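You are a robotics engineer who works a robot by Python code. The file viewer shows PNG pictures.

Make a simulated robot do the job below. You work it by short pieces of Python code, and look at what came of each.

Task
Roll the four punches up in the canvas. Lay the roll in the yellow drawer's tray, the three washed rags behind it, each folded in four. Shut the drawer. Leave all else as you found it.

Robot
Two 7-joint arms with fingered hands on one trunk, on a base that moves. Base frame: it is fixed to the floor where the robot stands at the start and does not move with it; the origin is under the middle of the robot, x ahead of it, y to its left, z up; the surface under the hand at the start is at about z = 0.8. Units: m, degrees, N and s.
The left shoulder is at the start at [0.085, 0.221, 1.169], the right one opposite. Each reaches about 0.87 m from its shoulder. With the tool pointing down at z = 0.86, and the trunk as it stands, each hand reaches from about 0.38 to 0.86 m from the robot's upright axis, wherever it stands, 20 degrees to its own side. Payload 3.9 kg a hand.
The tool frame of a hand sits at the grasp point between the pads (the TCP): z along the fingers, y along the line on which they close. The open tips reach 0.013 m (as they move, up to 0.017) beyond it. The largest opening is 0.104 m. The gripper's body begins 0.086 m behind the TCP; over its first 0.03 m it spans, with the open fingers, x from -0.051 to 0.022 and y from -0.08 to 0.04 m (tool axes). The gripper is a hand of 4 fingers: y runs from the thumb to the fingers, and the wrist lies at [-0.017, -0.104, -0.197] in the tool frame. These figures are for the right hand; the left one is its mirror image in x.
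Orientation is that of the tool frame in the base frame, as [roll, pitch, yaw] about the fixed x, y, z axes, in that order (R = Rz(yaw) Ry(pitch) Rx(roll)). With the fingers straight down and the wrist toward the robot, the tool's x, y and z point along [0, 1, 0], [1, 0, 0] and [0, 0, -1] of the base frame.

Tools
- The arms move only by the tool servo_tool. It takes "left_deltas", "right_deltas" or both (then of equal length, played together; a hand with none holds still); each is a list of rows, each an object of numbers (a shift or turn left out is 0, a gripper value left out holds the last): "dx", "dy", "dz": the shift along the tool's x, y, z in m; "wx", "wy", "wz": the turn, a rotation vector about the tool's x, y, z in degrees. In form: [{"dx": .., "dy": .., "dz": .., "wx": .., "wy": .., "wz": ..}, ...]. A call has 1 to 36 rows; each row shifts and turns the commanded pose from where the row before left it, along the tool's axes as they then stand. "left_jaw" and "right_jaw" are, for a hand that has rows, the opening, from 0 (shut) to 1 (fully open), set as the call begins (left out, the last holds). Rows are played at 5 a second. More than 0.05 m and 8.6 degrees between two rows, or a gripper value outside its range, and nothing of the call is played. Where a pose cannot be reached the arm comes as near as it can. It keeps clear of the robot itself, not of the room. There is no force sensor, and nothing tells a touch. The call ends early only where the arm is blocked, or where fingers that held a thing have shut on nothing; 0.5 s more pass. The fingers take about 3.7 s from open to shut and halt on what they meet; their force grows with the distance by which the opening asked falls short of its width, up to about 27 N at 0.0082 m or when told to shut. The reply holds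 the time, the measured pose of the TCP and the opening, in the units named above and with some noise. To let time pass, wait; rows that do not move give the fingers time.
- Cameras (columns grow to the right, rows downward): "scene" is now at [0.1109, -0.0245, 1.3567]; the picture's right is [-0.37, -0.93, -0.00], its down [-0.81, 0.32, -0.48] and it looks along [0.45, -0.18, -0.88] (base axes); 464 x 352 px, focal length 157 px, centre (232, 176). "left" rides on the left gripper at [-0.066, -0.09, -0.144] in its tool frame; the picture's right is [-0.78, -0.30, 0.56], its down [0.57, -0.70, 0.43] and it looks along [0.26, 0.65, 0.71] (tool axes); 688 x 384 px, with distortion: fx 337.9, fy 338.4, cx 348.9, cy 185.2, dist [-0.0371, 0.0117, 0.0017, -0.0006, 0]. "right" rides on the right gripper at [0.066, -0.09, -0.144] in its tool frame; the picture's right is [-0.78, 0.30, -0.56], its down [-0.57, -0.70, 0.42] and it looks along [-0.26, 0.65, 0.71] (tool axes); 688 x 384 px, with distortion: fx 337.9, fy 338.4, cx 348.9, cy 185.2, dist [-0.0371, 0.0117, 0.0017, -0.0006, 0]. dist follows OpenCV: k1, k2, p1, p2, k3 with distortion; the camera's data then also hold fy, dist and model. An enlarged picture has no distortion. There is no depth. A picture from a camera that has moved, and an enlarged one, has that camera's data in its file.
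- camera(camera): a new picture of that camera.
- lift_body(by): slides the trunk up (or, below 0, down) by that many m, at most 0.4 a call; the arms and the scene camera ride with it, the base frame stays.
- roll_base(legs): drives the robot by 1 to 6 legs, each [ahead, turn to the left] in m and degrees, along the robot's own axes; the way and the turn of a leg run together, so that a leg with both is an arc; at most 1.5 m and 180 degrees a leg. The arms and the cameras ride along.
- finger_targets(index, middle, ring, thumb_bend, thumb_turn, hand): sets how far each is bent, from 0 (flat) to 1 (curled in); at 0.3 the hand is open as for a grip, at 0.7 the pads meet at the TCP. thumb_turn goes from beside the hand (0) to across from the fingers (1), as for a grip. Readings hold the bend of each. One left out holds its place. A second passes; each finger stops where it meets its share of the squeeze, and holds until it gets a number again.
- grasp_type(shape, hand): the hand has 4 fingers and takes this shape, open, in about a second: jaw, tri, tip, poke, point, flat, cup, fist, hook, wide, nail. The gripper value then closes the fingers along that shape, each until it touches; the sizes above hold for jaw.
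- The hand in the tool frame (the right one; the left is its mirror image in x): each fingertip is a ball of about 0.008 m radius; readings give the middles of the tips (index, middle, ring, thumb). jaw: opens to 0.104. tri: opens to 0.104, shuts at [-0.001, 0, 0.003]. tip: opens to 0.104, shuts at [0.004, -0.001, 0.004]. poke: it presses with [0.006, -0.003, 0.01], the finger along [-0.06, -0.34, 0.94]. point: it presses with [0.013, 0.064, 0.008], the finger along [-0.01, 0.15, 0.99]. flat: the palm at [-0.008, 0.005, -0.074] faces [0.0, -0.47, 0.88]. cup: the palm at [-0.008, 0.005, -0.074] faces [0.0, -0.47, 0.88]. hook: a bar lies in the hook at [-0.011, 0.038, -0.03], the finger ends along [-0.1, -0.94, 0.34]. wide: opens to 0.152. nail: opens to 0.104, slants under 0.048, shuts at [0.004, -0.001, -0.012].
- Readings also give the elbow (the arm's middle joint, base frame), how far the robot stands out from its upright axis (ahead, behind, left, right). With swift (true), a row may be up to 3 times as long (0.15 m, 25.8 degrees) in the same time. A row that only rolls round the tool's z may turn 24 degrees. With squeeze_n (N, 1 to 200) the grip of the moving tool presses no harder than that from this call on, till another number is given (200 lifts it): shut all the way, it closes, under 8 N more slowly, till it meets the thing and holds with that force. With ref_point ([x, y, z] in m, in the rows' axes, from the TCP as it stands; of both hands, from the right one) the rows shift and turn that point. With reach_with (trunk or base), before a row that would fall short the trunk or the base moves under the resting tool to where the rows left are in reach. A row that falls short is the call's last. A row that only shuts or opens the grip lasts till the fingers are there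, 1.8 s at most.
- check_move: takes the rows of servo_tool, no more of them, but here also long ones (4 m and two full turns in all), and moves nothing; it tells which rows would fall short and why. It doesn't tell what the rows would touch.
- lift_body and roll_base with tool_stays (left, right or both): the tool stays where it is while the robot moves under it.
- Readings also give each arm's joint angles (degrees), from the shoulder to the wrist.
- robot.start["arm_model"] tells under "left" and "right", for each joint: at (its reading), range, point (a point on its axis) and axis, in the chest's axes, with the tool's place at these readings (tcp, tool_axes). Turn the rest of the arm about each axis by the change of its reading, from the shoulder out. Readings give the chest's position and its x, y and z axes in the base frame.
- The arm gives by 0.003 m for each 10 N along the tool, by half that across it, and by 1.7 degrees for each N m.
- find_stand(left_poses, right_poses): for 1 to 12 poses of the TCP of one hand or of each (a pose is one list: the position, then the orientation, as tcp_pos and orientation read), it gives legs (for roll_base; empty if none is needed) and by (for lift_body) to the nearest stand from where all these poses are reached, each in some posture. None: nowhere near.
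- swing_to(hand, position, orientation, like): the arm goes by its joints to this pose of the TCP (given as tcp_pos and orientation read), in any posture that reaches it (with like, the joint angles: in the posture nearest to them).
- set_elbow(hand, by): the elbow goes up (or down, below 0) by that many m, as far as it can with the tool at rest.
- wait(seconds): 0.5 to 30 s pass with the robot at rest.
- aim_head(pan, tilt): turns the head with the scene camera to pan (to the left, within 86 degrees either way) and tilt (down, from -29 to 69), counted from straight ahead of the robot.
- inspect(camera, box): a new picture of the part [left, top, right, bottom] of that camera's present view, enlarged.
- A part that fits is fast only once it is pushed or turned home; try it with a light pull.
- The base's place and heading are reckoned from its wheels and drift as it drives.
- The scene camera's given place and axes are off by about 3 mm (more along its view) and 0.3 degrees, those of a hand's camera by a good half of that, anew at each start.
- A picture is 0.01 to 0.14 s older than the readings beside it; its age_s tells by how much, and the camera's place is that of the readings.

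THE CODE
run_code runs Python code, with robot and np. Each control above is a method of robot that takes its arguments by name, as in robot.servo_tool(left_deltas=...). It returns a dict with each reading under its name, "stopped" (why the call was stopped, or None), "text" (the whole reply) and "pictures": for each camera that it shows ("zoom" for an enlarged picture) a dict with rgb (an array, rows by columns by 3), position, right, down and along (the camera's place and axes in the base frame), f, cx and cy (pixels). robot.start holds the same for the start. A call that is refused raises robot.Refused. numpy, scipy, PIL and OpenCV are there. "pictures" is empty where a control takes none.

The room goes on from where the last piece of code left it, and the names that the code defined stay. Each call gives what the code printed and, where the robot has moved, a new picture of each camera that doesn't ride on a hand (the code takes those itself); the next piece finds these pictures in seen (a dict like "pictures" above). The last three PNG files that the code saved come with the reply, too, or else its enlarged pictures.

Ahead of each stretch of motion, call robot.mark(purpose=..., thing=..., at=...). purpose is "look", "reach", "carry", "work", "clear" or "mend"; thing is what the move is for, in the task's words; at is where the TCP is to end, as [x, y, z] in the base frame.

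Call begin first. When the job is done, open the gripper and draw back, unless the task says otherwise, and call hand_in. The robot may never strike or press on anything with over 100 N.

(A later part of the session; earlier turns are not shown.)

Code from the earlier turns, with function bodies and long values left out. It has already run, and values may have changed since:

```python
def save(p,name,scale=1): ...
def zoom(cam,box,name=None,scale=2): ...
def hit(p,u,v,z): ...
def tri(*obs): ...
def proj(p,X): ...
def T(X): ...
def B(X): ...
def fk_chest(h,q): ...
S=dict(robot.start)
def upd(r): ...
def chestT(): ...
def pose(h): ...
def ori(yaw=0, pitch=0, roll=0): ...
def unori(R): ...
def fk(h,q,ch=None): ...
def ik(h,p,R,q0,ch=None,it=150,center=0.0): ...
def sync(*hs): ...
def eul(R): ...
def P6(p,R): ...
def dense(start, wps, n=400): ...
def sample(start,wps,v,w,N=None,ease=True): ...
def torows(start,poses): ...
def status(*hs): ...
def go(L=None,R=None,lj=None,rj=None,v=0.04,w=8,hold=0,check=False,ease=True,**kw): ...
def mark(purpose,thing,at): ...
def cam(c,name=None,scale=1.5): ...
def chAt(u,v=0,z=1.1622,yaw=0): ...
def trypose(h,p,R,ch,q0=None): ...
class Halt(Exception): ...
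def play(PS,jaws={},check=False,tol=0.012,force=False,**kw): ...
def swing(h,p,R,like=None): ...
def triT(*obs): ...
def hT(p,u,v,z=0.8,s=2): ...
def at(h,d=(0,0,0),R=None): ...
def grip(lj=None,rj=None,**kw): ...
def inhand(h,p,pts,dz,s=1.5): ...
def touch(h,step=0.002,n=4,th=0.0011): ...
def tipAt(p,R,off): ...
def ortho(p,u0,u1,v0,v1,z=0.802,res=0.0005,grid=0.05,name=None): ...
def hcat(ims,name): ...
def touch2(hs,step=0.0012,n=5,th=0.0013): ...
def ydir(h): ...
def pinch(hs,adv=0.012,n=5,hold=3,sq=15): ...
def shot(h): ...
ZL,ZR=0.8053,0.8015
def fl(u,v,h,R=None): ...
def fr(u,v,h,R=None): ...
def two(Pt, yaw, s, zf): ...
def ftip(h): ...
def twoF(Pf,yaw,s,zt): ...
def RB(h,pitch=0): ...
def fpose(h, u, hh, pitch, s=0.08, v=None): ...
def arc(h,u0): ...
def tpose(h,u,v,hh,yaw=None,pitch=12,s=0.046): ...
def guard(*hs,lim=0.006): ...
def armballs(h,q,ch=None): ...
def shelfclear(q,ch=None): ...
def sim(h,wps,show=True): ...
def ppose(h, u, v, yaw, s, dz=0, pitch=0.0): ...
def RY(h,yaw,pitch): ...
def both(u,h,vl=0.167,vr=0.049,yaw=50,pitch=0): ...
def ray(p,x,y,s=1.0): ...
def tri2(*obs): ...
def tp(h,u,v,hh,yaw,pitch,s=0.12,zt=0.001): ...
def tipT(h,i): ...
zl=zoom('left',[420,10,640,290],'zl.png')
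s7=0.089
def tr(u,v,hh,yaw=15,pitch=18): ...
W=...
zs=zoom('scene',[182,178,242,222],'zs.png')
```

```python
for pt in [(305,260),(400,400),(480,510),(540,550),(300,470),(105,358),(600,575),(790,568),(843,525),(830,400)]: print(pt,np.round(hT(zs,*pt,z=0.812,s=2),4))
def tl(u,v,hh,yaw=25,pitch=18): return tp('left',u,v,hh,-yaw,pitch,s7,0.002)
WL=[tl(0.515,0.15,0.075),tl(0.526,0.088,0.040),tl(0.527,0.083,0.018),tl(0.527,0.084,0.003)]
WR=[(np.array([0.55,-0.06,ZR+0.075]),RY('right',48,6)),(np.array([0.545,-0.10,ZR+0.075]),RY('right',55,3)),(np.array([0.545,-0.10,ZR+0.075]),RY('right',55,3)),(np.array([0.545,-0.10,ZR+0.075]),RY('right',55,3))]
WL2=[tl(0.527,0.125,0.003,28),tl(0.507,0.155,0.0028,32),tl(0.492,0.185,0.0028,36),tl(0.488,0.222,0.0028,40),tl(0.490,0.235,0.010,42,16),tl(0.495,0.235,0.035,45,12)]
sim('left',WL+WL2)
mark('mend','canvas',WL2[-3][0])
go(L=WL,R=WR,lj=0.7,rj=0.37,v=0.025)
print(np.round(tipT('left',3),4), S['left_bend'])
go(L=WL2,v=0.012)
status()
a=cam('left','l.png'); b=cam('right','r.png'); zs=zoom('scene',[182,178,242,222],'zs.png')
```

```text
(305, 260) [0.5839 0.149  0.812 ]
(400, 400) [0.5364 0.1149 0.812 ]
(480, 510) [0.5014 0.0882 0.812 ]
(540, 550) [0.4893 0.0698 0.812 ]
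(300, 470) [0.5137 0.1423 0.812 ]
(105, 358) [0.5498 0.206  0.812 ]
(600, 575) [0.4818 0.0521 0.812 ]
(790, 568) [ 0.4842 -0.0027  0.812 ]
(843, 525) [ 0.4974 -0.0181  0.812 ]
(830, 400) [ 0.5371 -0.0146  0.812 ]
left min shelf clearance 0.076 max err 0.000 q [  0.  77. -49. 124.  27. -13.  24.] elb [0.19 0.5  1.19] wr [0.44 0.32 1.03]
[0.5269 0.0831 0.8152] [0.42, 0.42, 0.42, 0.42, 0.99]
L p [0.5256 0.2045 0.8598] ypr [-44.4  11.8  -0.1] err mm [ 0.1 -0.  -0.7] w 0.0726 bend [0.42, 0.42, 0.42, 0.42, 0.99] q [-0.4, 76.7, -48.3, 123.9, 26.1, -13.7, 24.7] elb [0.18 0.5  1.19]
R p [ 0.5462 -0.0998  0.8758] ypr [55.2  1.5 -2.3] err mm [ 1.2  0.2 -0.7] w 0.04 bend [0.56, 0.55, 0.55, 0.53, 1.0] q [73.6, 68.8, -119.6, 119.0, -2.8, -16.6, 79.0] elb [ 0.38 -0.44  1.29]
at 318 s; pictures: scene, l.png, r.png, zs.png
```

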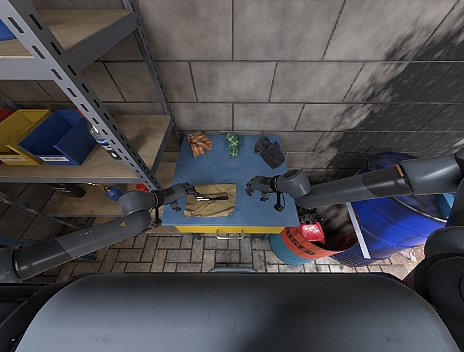

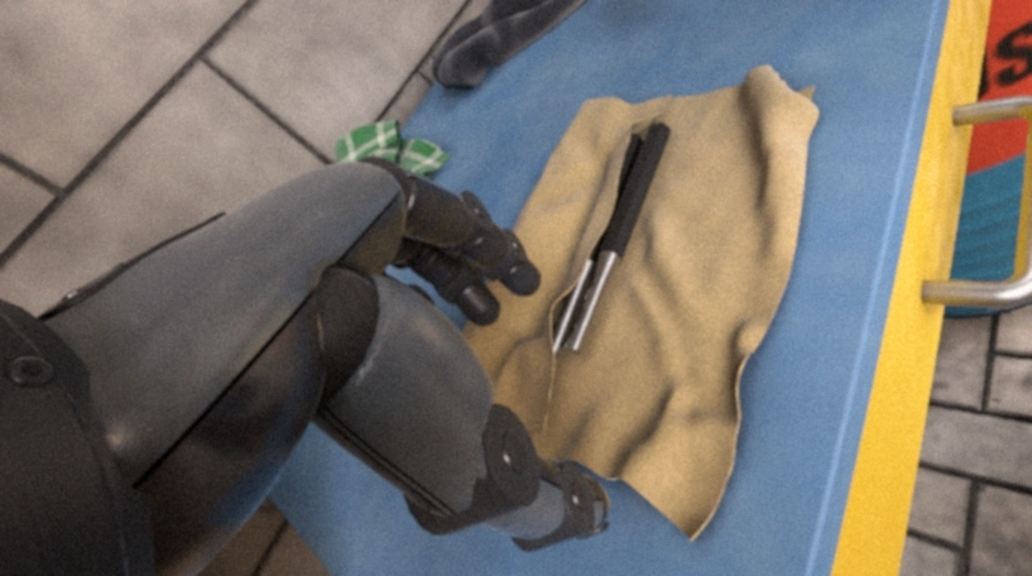

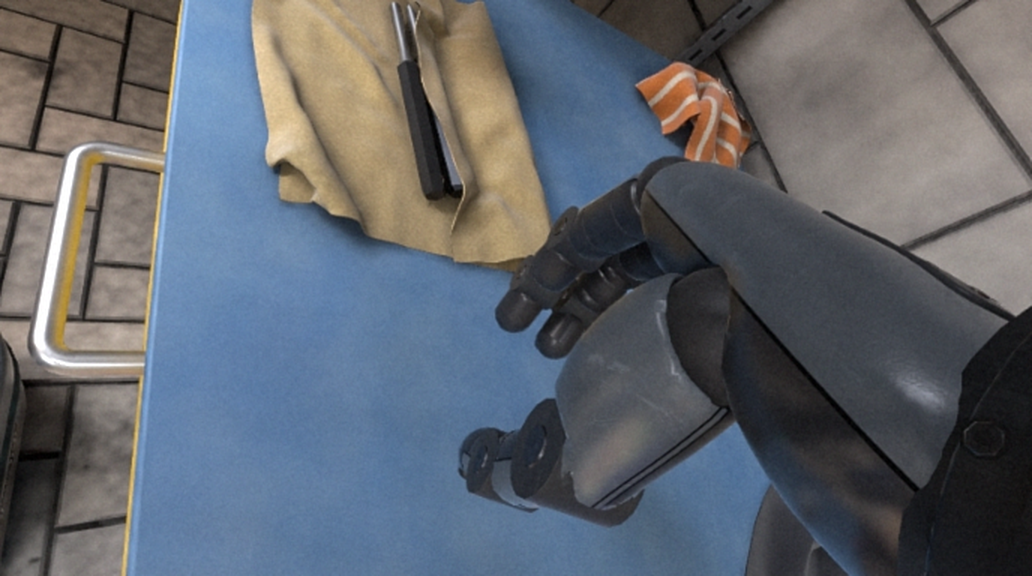

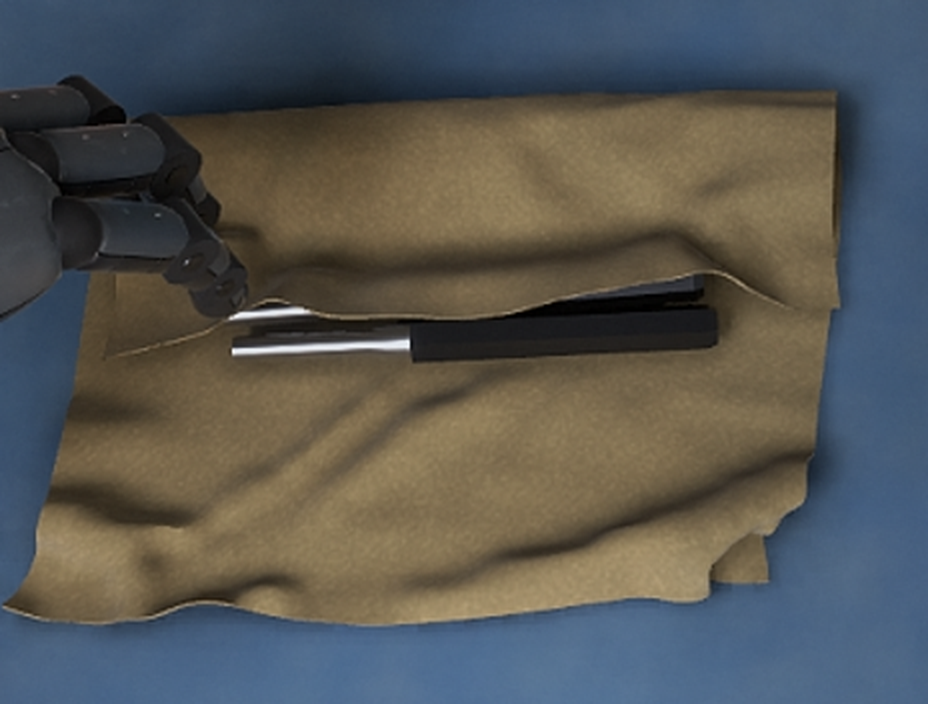

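```python
for pt in [(5,607),(90,625),(200,602),(350,625),(520,612),(640,598),(705,600),(768,582),(805,500),(810,400),(560,340),(560,305),(560,265),(560,95),(300,108)]: print(pt,np.round(hT(zs,*pt,z=0.804,s=2),4))
for pt in [(694,540),(735,450),(750,350),(790,270),(805,170),(817,110),(815,90),(620,478)]: print('l',pt,np.round(hT(a,*pt,z=ZL+0.002,s=1.5),4))
for pt in [(252,20),(262,90),(268,150),(281,198),(355,228)]: print('r',pt,np.round(hT(b,*pt,z=ZR+0.002,s=1.5),4))
mark('reach','canvas',[0.485,0.04,0.815])
r=robot.grasp_type(shape='tip',hand='right'); upd(r)
print(S['right_fingertips'],S['right_bend'],S['right_width'])
b=cam('right','r.png')
```

```text
(5, 607) [0.4744 0.2242 0.804 ]
(90, 625) [0.4691 0.1988 0.804 ]
(200, 602) [0.4761 0.1681 0.804 ]
(350, 625) [0.4695 0.1239 0.804 ]
(520, 612) [0.4736 0.0752 0.804 ]
(640, 598) [0.478  0.0407 0.804 ]
(705, 600) [0.4775 0.0219 0.804 ]
(768, 582) [0.483  0.0037 0.804 ]
(805, 500) [ 0.5084 -0.0071  0.804 ]
(810, 400) [ 0.5408 -0.0087  0.804 ]
(560, 340) [0.5606 0.0685 0.804 ]
(560, 305) [0.5727 0.0692 0.804 ]
(560, 265) [0.5868 0.07   0.804 ]
(560, 95) [0.6502 0.0735 0.804 ]
(300, 108) [0.6447 0.1589 0.804 ]
l (694, 540) [0.4765 0.2279 0.8073]
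l (735, 450) [0.4722 0.1956 0.8073]
l (750, 350) [0.4774 0.1574 0.8073]
l (790, 270) [0.4713 0.1206 0.8073]
l (805, 170) [0.4768 0.0668 0.8073]
l (817, 110) [0.4793 0.028  0.8073]
l (815, 90) [0.4831 0.0128 0.8073]
l (620, 478) [0.5109 0.2181 0.8073]
r (252, 20) [0.474  0.1194 0.8035]
r (262, 90) [0.4794 0.0718 0.8035]
r (268, 150) [0.4823 0.035  0.8035]
r (281, 198) [0.4879 0.009  0.8035]
r (355, 228) [ 0.5223 -0.0012  0.8035]
[[0.0118, 0.0582, 0.0028], [-0.0099, -0.0037, -0.0431], [-0.0303, -0.0067, -0.0499], [-0.0002, -0.0595, 0.0016]] [0.31, 0.91, 0.92, 0.3, 0.98] 0.104
at 319 s; pictures: scene, r.png
```

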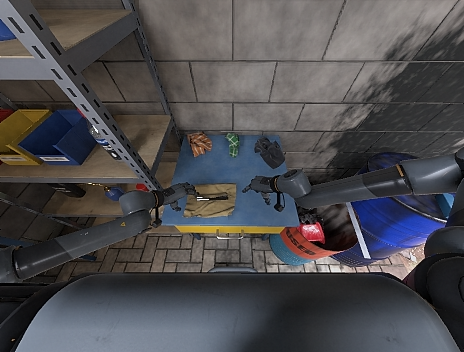

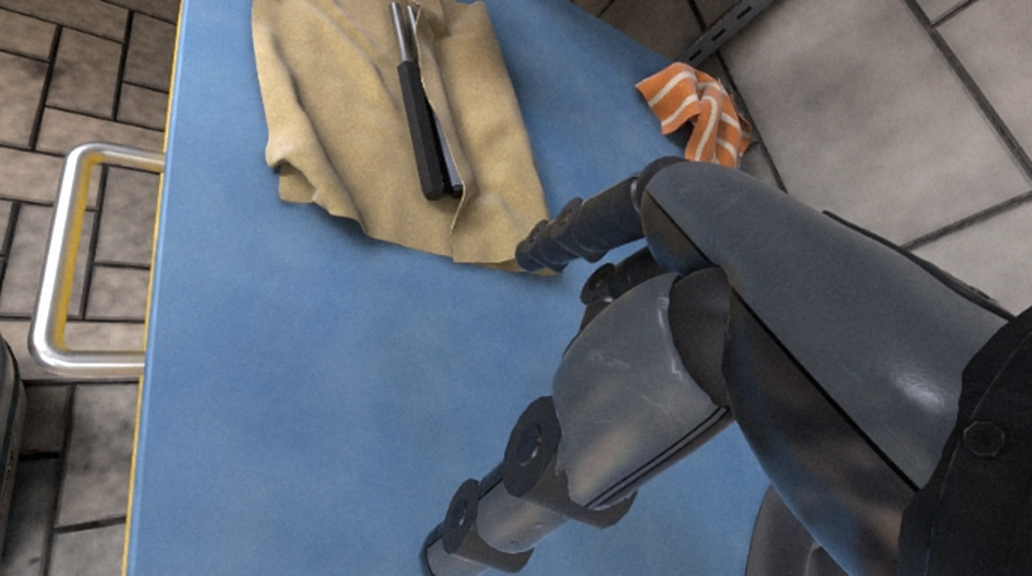

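```python
r=robot.grasp_type(shape='tip',hand='left'); upd(r)
pl,Rl=ppose('left',0.484,0.207,-78,0.054)
pr,Rr=ppose('right',0.495,0.013,85,0.054)
WL=[(np.array([0.505,0.195,ZL+0.05]),ori(-62,5,0)),(pl+[0,0,0.022],Rl),(pl+[0,0,0.002],Rl)]
WR=[(np.array([0.52,-0.02,ZR+0.06]),ori(72,0,0)),(pr+[0,0,0.022],Rr),(pr+[0,0,0.002],Rr)]
sim('left',WL); sim('right',WR)
go(L=WL,R=WR,lj=0.37,rj=0.37,v=0.016,w=5)
status()
print([np.round(tipT(h,i),4) for h in('left','right') for i in (0,3)])
touch2(['left','right'],th=0.0018,n=7)
status()
print([np.round(tipT(h,i),4) for h in('left','right') for i in (0,3)])
a=cam('left','l.png'); b=cam('right','r.png'); zs=zoom('scene',[182,178,242,222],'zs.png')
```

```text
left min shelf clearance 0.046 max err 0.000 q [  55.   77. -101.  122.   81.  -15.  -30.] elb [0.32 0.48 1.26] wr [0.48 0.29 1.02]
right min shelf clearance 0.000 max err 0.000 q [  78.   38. -124.  102.    3.   -5.   70.] elb [ 0.46 -0.32  1.25] wr [ 0.5  -0.07  1.01]
L p [0.4899 0.1799 0.8189] ypr [-77.8  -0.    0.1] err mm [ 0.3 -0.7 -0.9] w 0.0397 bend [0.56, 0.93, 0.95, 0.55, 1.0] q [56.9, 77.1, -103.1, 122.0, 79.4, -14.1, -28.4] elb [0.32 0.48 1.27]
R p [0.4978 0.0402 0.8146] ypr [85.1 -0.1  0.1] err mm [ 0.4  0.3 -1.4] w 0.0386 bend [0.56, 0.93, 0.95, 0.56, 1.0] q [78.2, 38.0, -124.3, 101.9, 4.1, -4.6, 68.6] elb [ 0.46 -0.31  1.25]
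[array([0.4862, 0.1522, 0.8158]), array([0.4836, 0.2073, 0.8156]), array([0.4914, 0.0671, 0.8107]), array([0.4953, 0.0121, 0.8112])]
left touch z 0.8159 cmd 0.8138
right touch z 0.8141 cmd 0.8112
L p [0.4894 0.179  0.8159] ypr [-77.7   0.3   0.2] err mm [-0.2 -1.6  2.1] w 0.0378 bend [0.57, 0.93, 0.95, 0.55, 1.0] q [56.4, 76.6, -103.1, 121.4, 79.3, -13.5, -28.6] elb [0.32 0.48 1.26]
R p [0.4979 0.04   0.8141] ypr [85.1  0.4  0.1] err mm [0.5 0.1 2.9] w 0.0394 bend [0.56, 0.93, 0.95, 0.54, 1.0] q [77.3, 38.3, -123.7, 101.5, 3.8, -4.3, 68.2] elb [ 0.46 -0.32  1.25]
[array([0.486 , 0.1521, 0.8124]), array([0.4831, 0.2064, 0.8125]), array([0.4913, 0.067 , 0.8102]), array([0.4963, 0.0124, 0.8118])]
at 326 s; pictures: scene, l.png, r.png, zs.png
```

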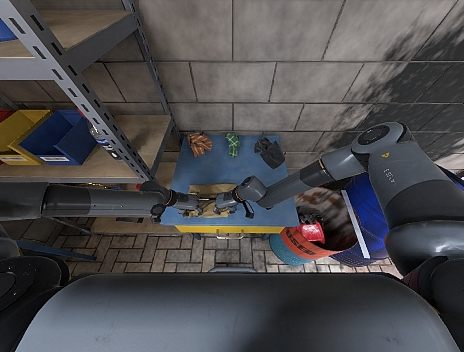

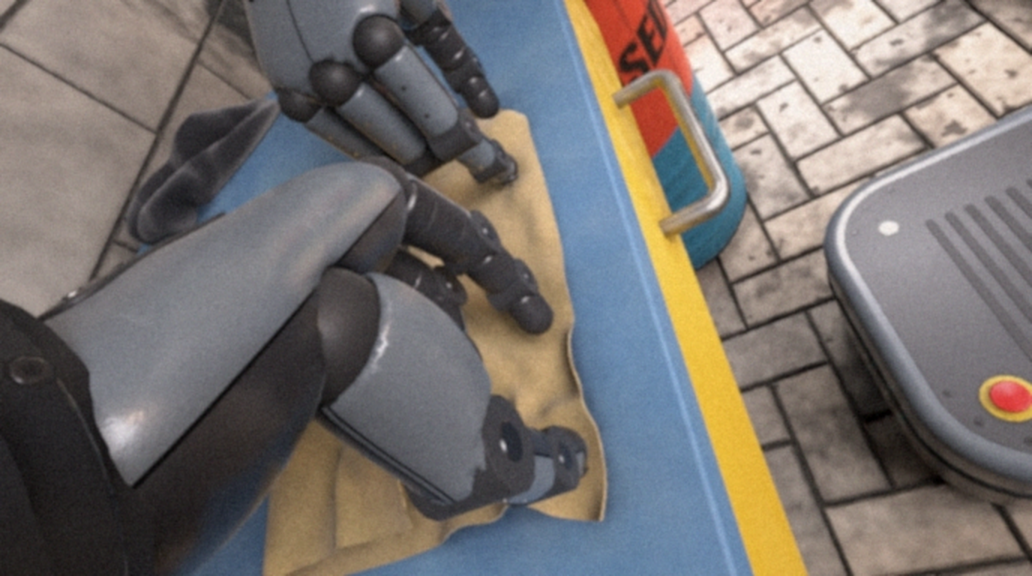

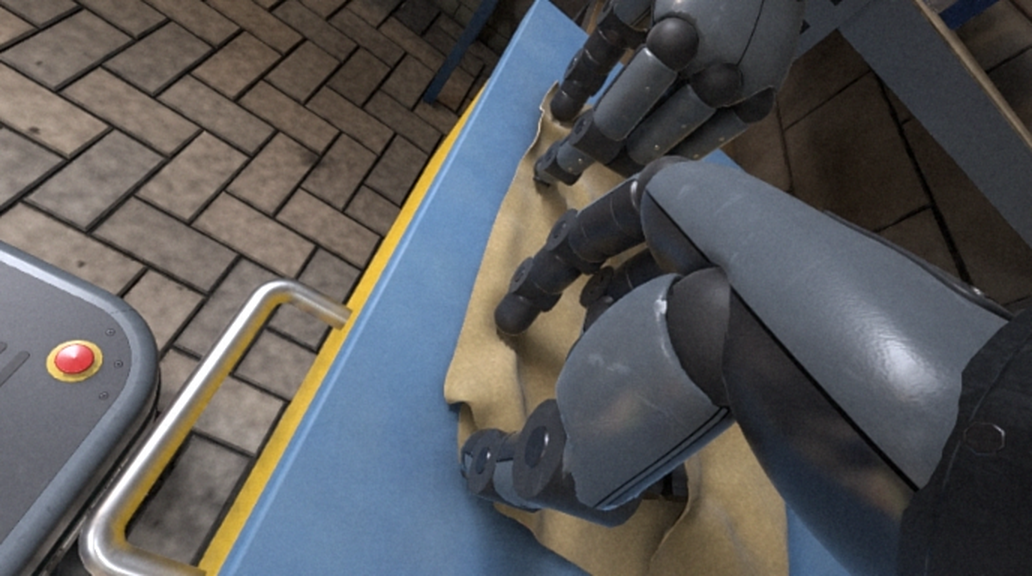

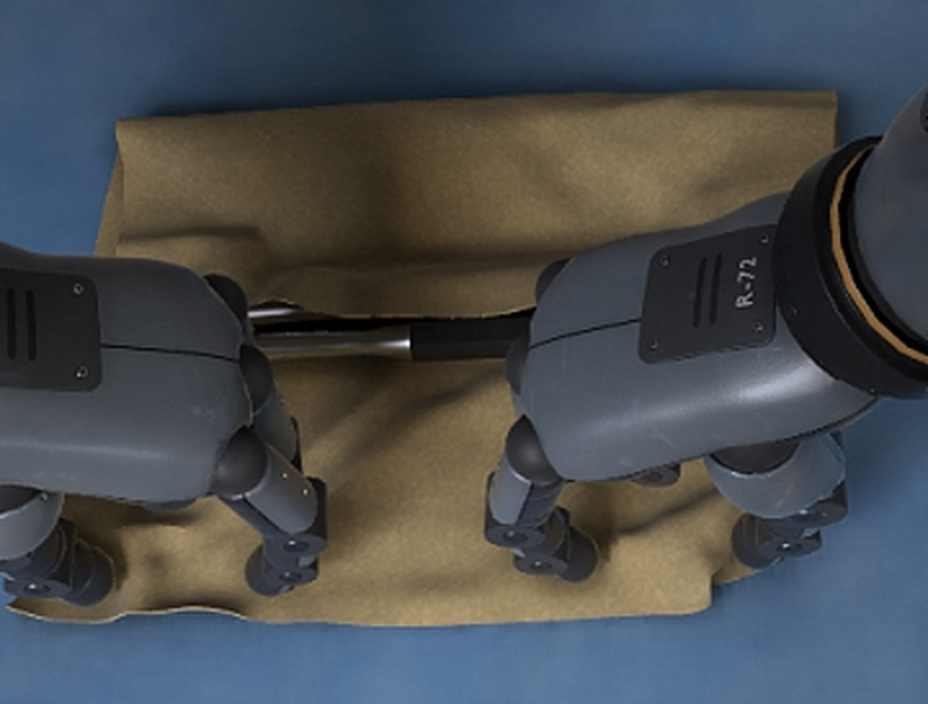

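```python
mark('work','canvas',[0.49,0.11,0.84])
pinch(['left','right'],adv=0.018,n=6,hold=3,sq=20)
status()
go(L=at('left',(0.004,0,0.022)),R=at('right',(0.004,0,0.022)),v=0.008)
status()
a=cam('left','l.png'); b=cam('right','r.png'); zs=zoom('scene',[182,178,242,222],'zs.png')
```

```text
L p [0.4926 0.1618 0.8162] ypr [-77.7  -0.1   0.1] err mm [-0.7 -1.2  2.4] w 0.0 bend [0.7, 0.94, 0.97, 0.7, 1.0] q [54.6, 74.4, -100.9, 121.1, 71.9, -15.1, -21.1] elb [0.33 0.47 1.25]
R p [0.4971 0.0574 0.8143] ypr [85.1 -0.3  0.1] err mm [-1.8 -0.4  3.1] w 0.0 bend [0.71, 0.95, 0.97, 0.7, 1.0] q [79.1, 34.6, -124.3, 100.2, 6.1, -5.2, 69.4] elb [ 0.47 -0.3   1.25]
L p [0.4978 0.1628 0.8354] ypr [-77.8  -0.    0.1] err mm [ 0.4 -0.2 -0.4] w 0.0 bend [0.74, 1.0, 1.0, 0.7, 1.0] q [57.0, 76.7, -100.6, 123.7, 75.4, -16.6, -22.7] elb [0.33 0.47 1.26]
R p [0.5038 0.0571 0.8317] ypr [85.1 -0.1  0.1] err mm [ 0.8 -0.7 -1.5] w 0.0 bend [0.73, 1.0, 1.0, 0.7, 1.0] q [82.1, 36.0, -124.8, 102.5, 7.1, -4.8, 70.0] elb [ 0.47 -0.3   1.27]
at 330 s; pictures: scene, l.png, r.png, zs.png
```

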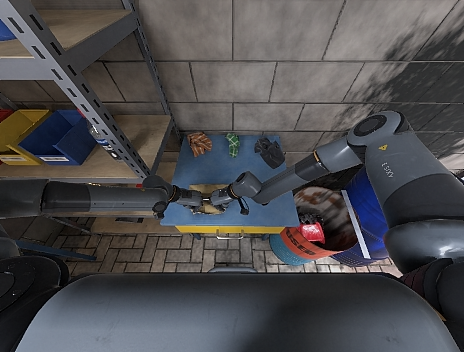

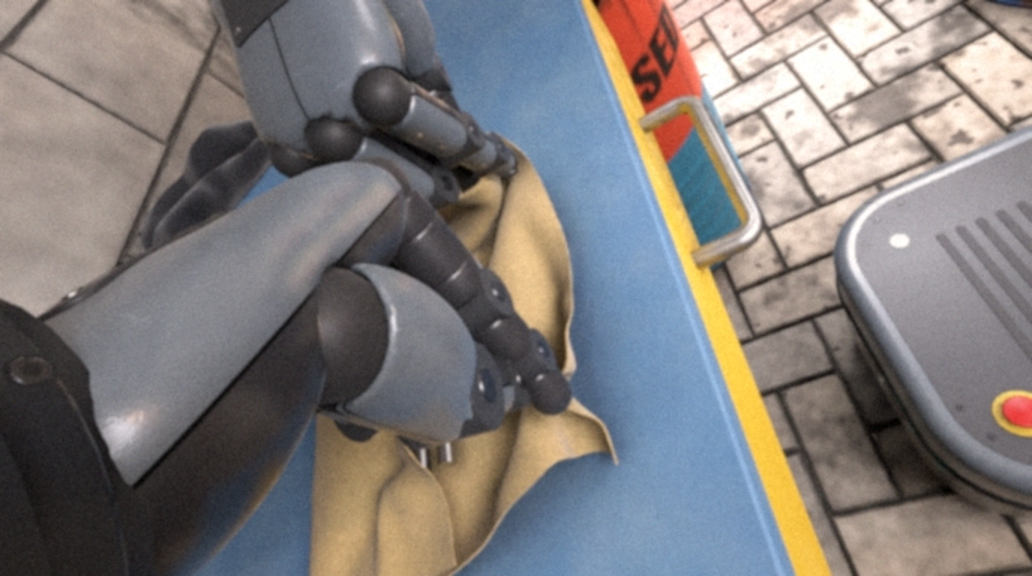

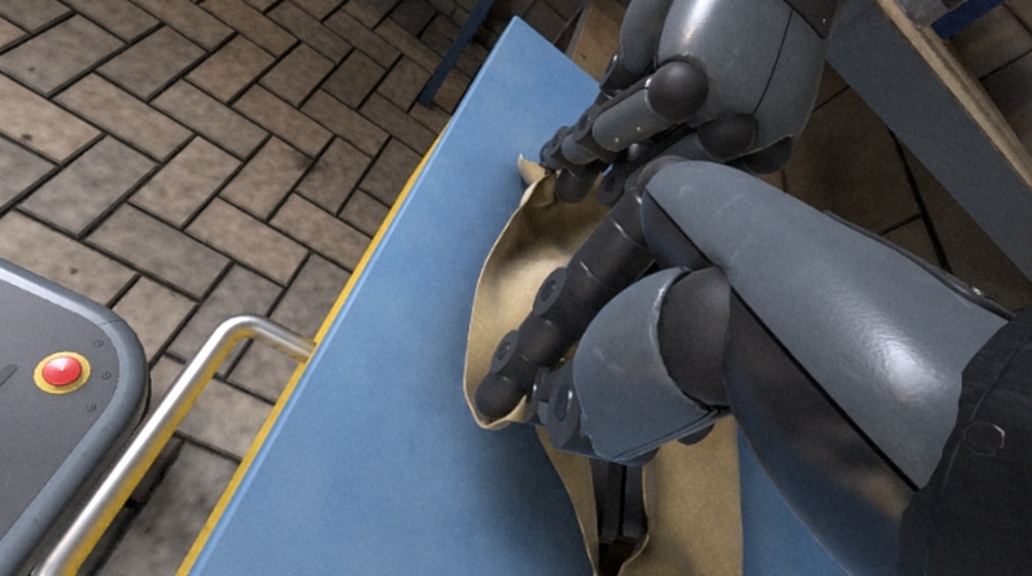

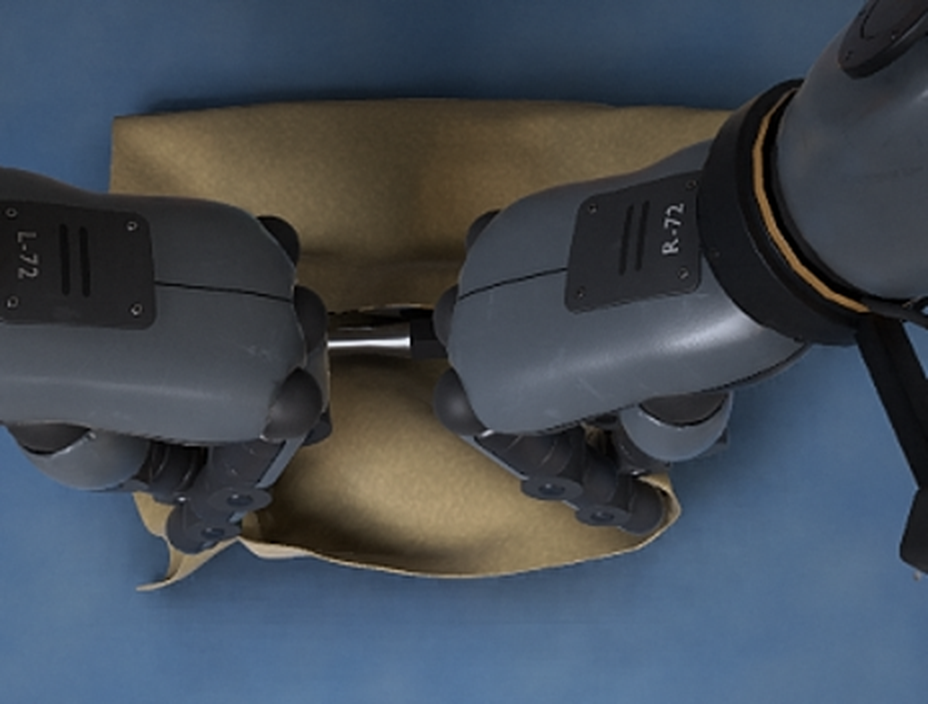

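```python
print(S['left_fingertips'],S['right_fingertips'])
zl=zoom('left',[300,200,440,330],'zl.png'); zr=zoom('right',[280,90,440,320],'zr.png'); zs=zoom('scene',[188,200,230,220],'zs.png')
```

```text
[[-0.0055, -0.0102, -0.0007], [0.0116, -0.0009, -0.0556], [0.0309, -0.0049, -0.0632], [0.0051, 0.0028, 0.0004]] [[0.0065, -0.0063, 0.0009], [-0.0117, -0.0017, -0.0582], [-0.0306, -0.0053, -0.0639], [-0.0091, -0.0017, -0.0001]]
at 330 s; pictures: zl.png, zr.png, zs.png
```

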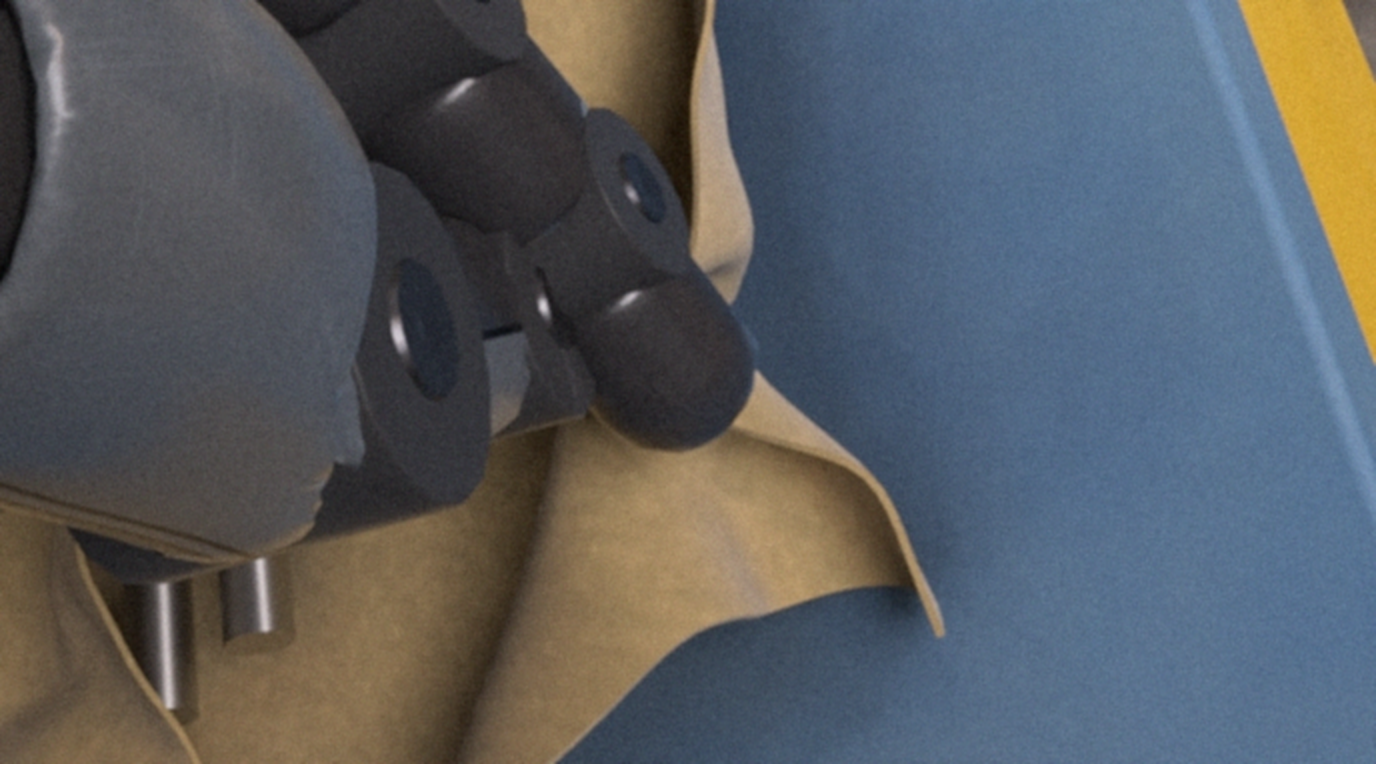

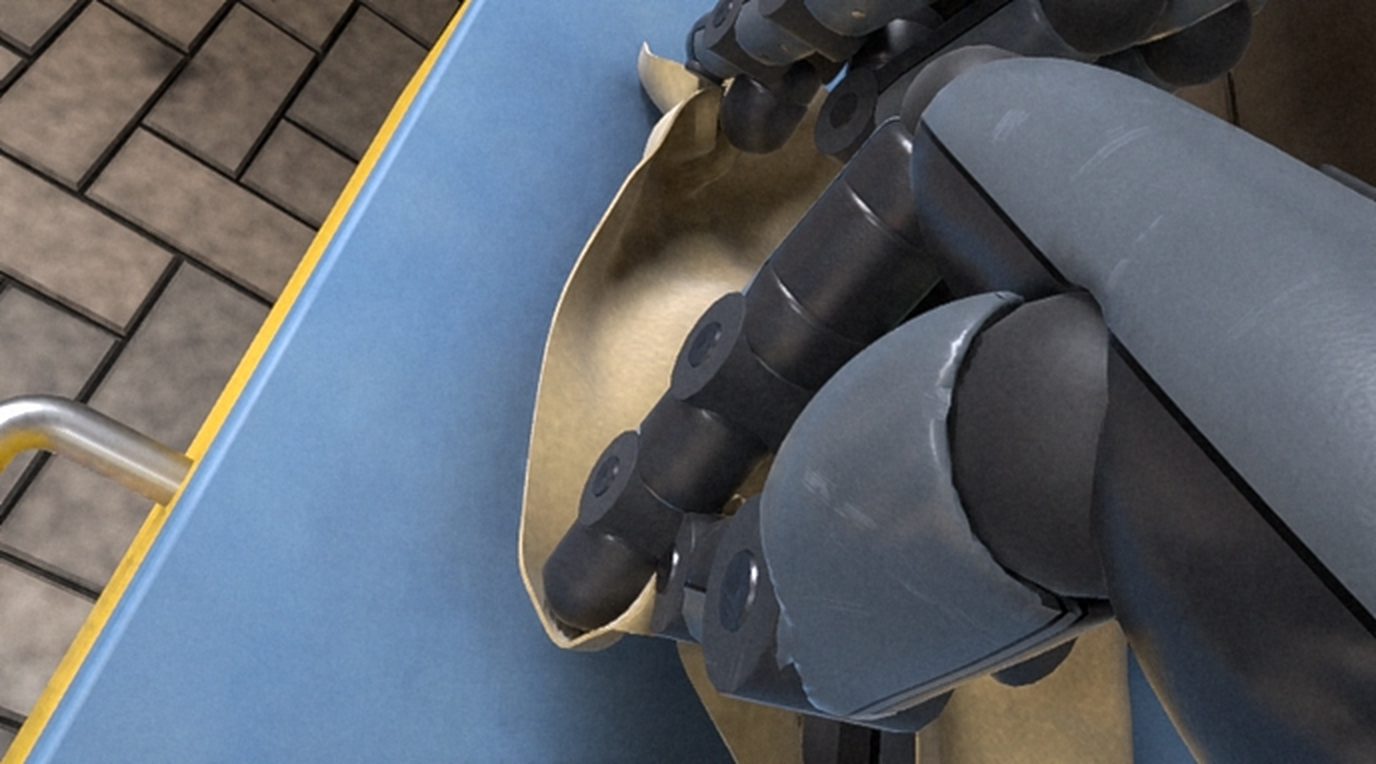

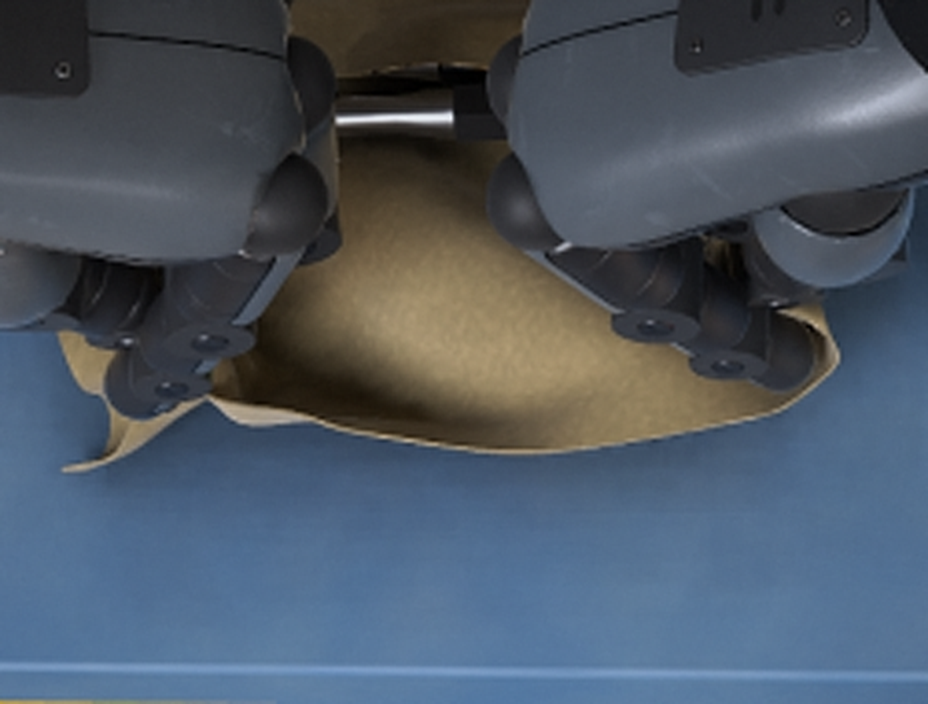

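```python
def both(u,h,vl,vr,yl,yr,pitch=0):
    return (np.array([u-0.002,vl,ZL+h]),RY('left',yl,pitch)),(np.array([u+0.003,vr,ZR+h]),RY('right',yr,pitch))
W=[both(0.515,0.055,0.166,0.053,76,82,-2),both(0.540,0.075,0.168,0.050,72,76,-5),both(0.575,0.094,0.168,0.050,66,68,-8)]
sim('left',[w[0] for w in W])
mark('work','canvas',[0.69,0.11,0.83])
go(L=[w[0] for w in W],R=[w[1] for w in W],v=0.010)
status()
a=cam('left','l.png'); b=cam('right','r.png'); zs=zoom('scene',[182,170,242,214],'zs.png')
```

```text
left min shelf clearance 0.010 max err 0.000 q [ 68.  75. -95. 116. 101. -29. -23.] elb [0.35 0.46 1.3 ] wr [0.57 0.27 1.1 ]
L p [0.5739 0.1677 0.8987] ypr [-66.   -3.3  -7. ] err mm [ 0.9 -0.3 -0.6] w 0.0 bend [0.74, 0.96, 0.98, 0.73, 1.0] q [67.7, 75.0, -94.5, 116.1, 99.4, -28.5, -21.9] elb [0.35 0.46 1.29]
R p [0.5785 0.0501 0.8947] ypr [68.2 -2.9  7.8] err mm [ 0.5  0.1 -0.8] w 0.0 bend [0.77, 1.0, 1.0, 0.8, 1.0] q [97.4, 35.2, -131.1, 99.7, 24.1, 2.8, 82.9] elb [ 0.47 -0.27  1.34]
at 334 s; pictures: scene, l.png, r.png, zs.png
```

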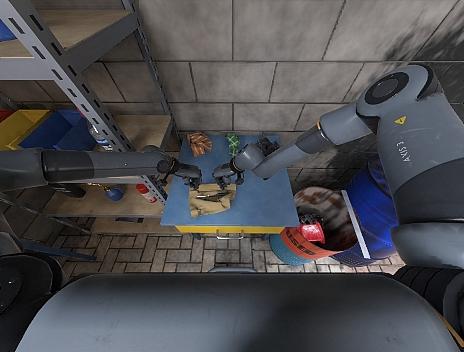

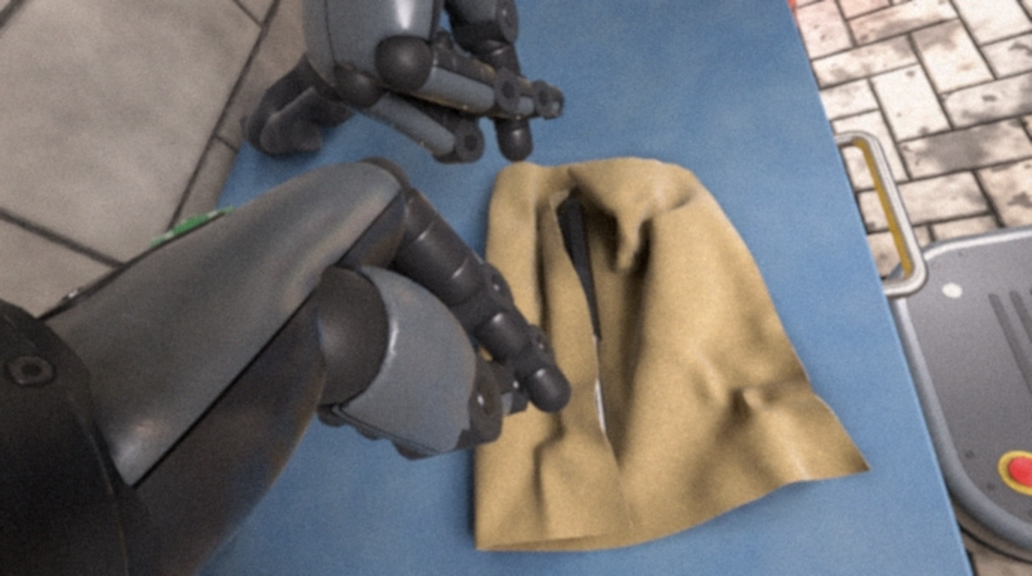

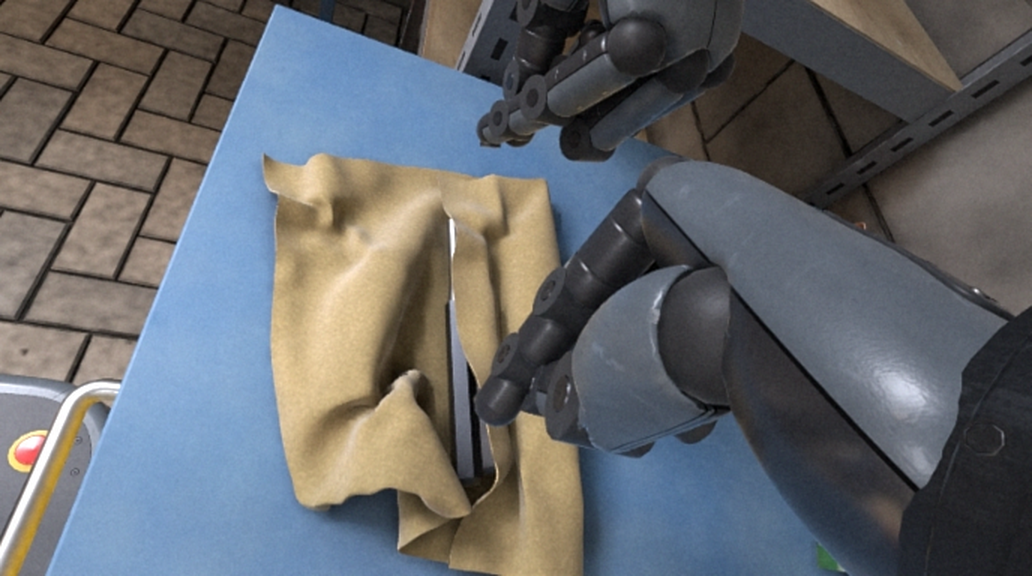

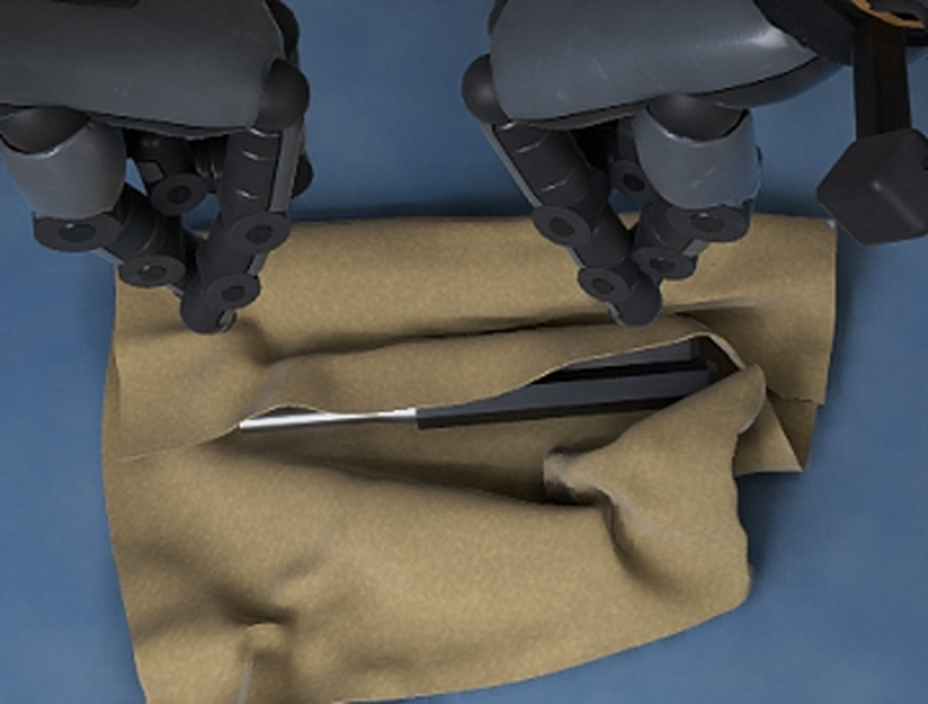

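```python
zs=zoom('scene',[182,178,242,222],'zs.png')
zr=zoom('right',[150,80,420,384],'zr.png'); zl=zoom('left',[310,80,600,384],'zl.png')
for nm,pa,pb in [('cornerL',(868,469),(264,153)),('ridgeR',(622,268),(412,373)),('tipR',(572,170),(466,515)),('cornR',(690,175),(310,507))]:
    print(nm,tri2((a,*pa,1.5),(b,*pb,1.5)))
```

```text
cornerL (array([0.468 , 0.1881, 0.8123]), np.float64(0.4))
ridgeR (array([0.5609, 0.0782, 0.8109]), np.float64(0.2))
tipR (array([0.5849, 0.0129, 0.8285]), np.float64(0.4))
cornR (array([0.5218, 0.0167, 0.801 ]), np.float64(3.0))
at 334 s; pictures: zs.png, zr.png, zl.png
```

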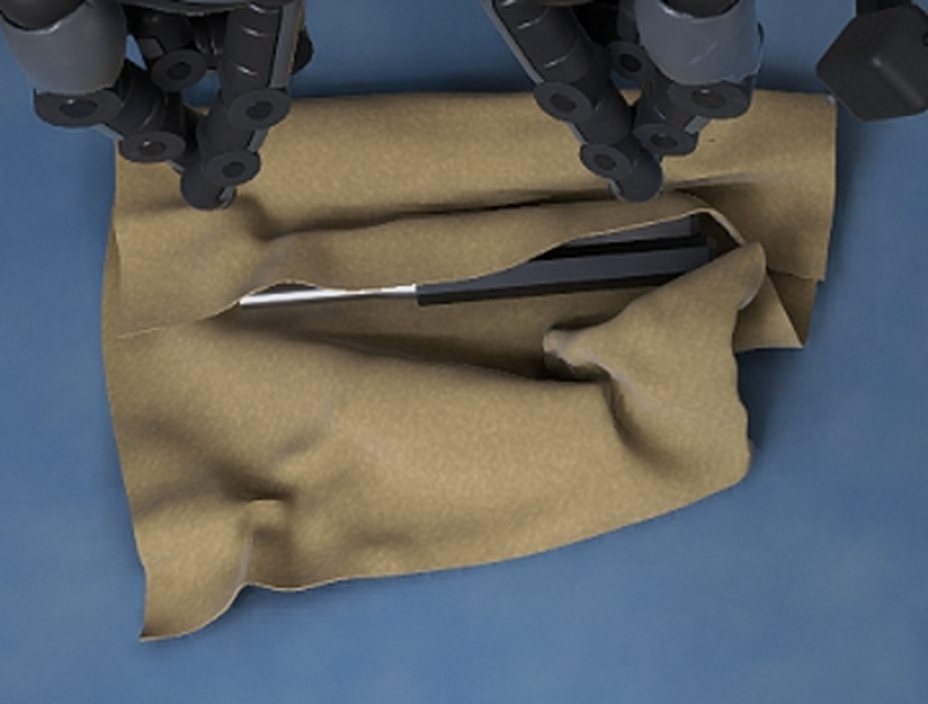

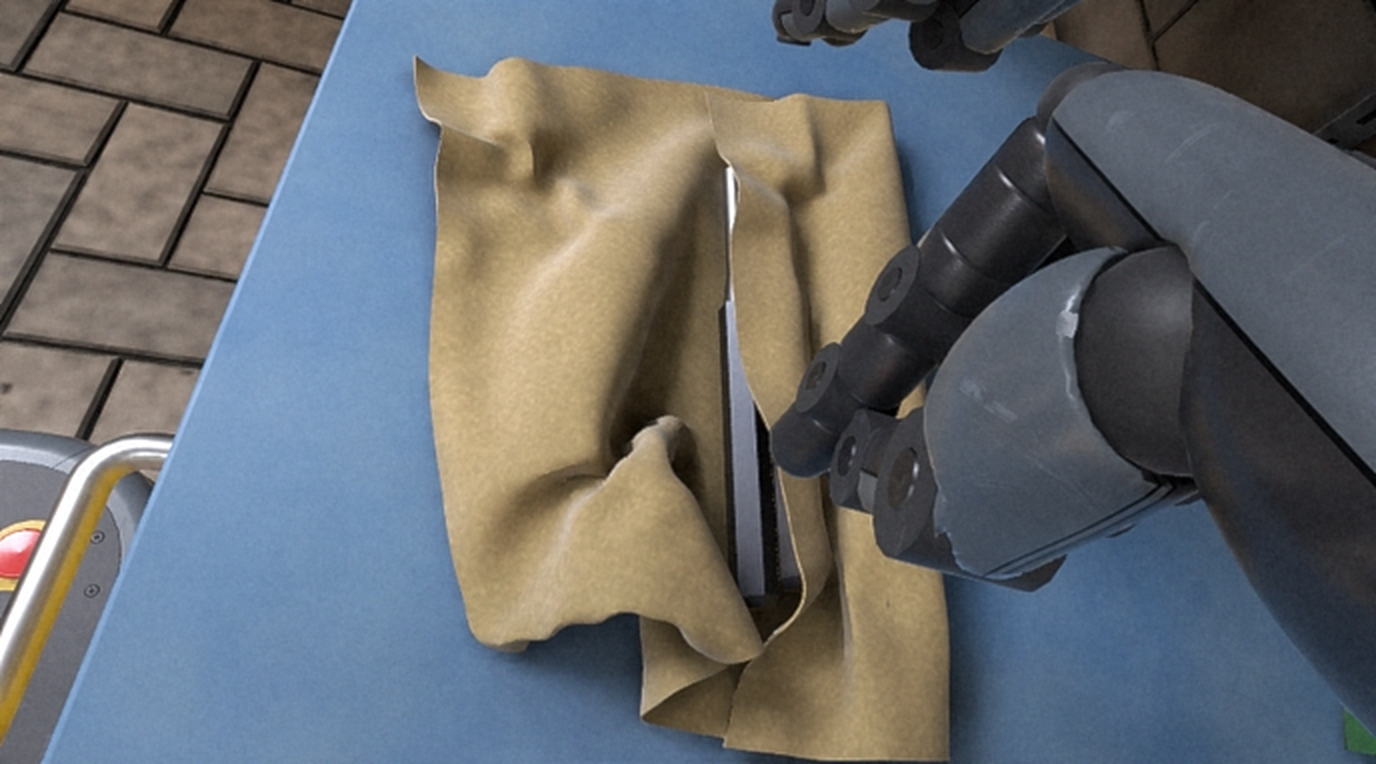

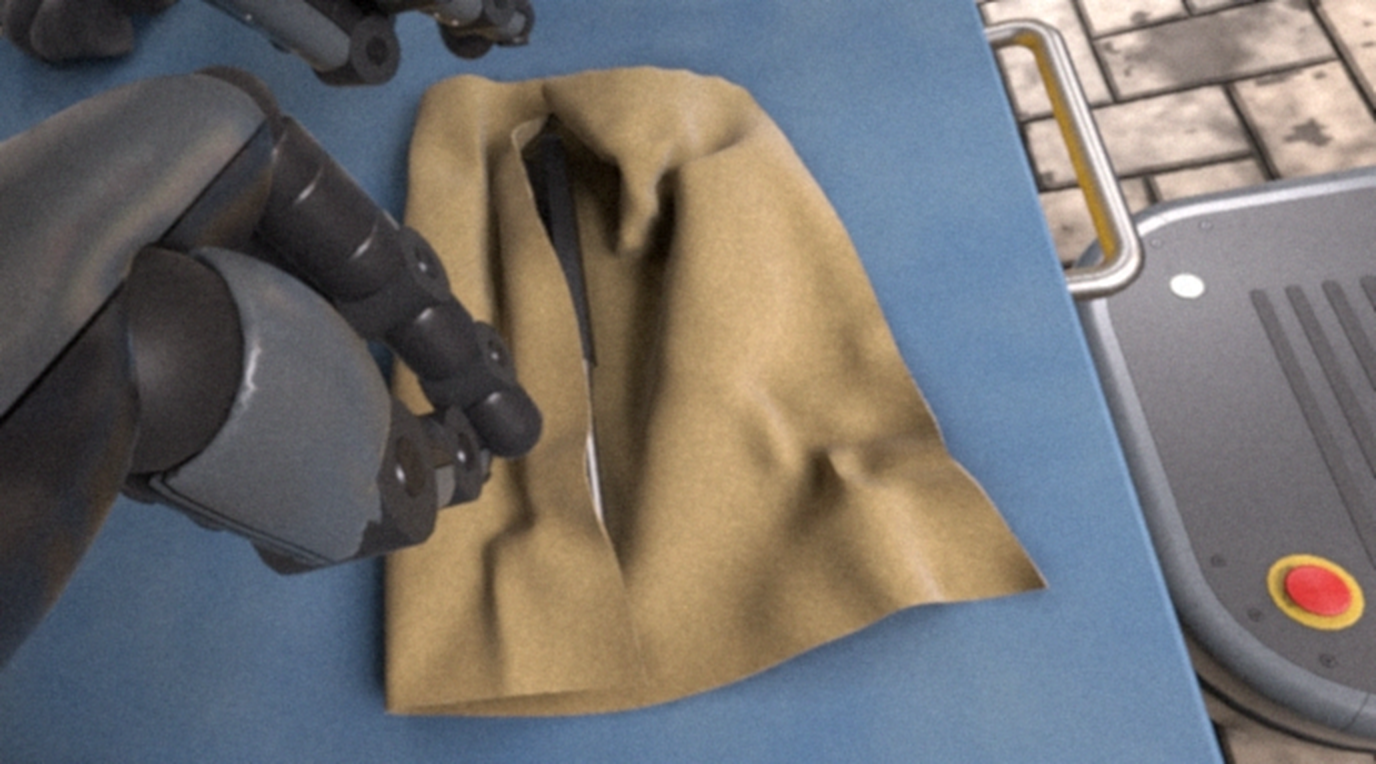

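```python
WL=[(np.array([0.50,0.205,ZL+0.06]),ori(-70,6,0))]
WR=[(np.array([0.53,0.0,ZR+0.06]),ori(72,6,0))]
mark('mend','canvas',WR[0][0])
go(L=WL,R=WR,lj=0.6,rj=0.6,v=0.014)
r=robot.grasp_type(shape='jaw',hand='left'); upd(r)
r=robot.grasp_type(shape='jaw',hand='right'); upd(r)
status()
a=cam('left','l.png'); b=cam('right','r.png')
```

```text
L p [0.5001 0.2046 0.8645] ypr [-69.7   5.9  -0.1] err mm [ 0.1 -0.4 -0.8] w 0.104 bend [0.3, 0.3, 0.3, 0.3, 0.98] q [54.4, 87.5, -95.1, 126.8, 100.4, -12.5, -43.0] elb [0.28 0.49 1.29]
R p [ 0.5307 -0.0002  0.8603] ypr [72.   5.9  0. ] err mm [ 0.7 -0.2 -1.2] w 0.0929 bend [0.32, 0.34, 0.36, 0.34, 0.98] q [70.8, 54.0, -114.6, 110.4, 1.1, -8.7, 69.3] elb [ 0.42 -0.39  1.25]
at 338 s; pictures: scene, l.png, r.png
```

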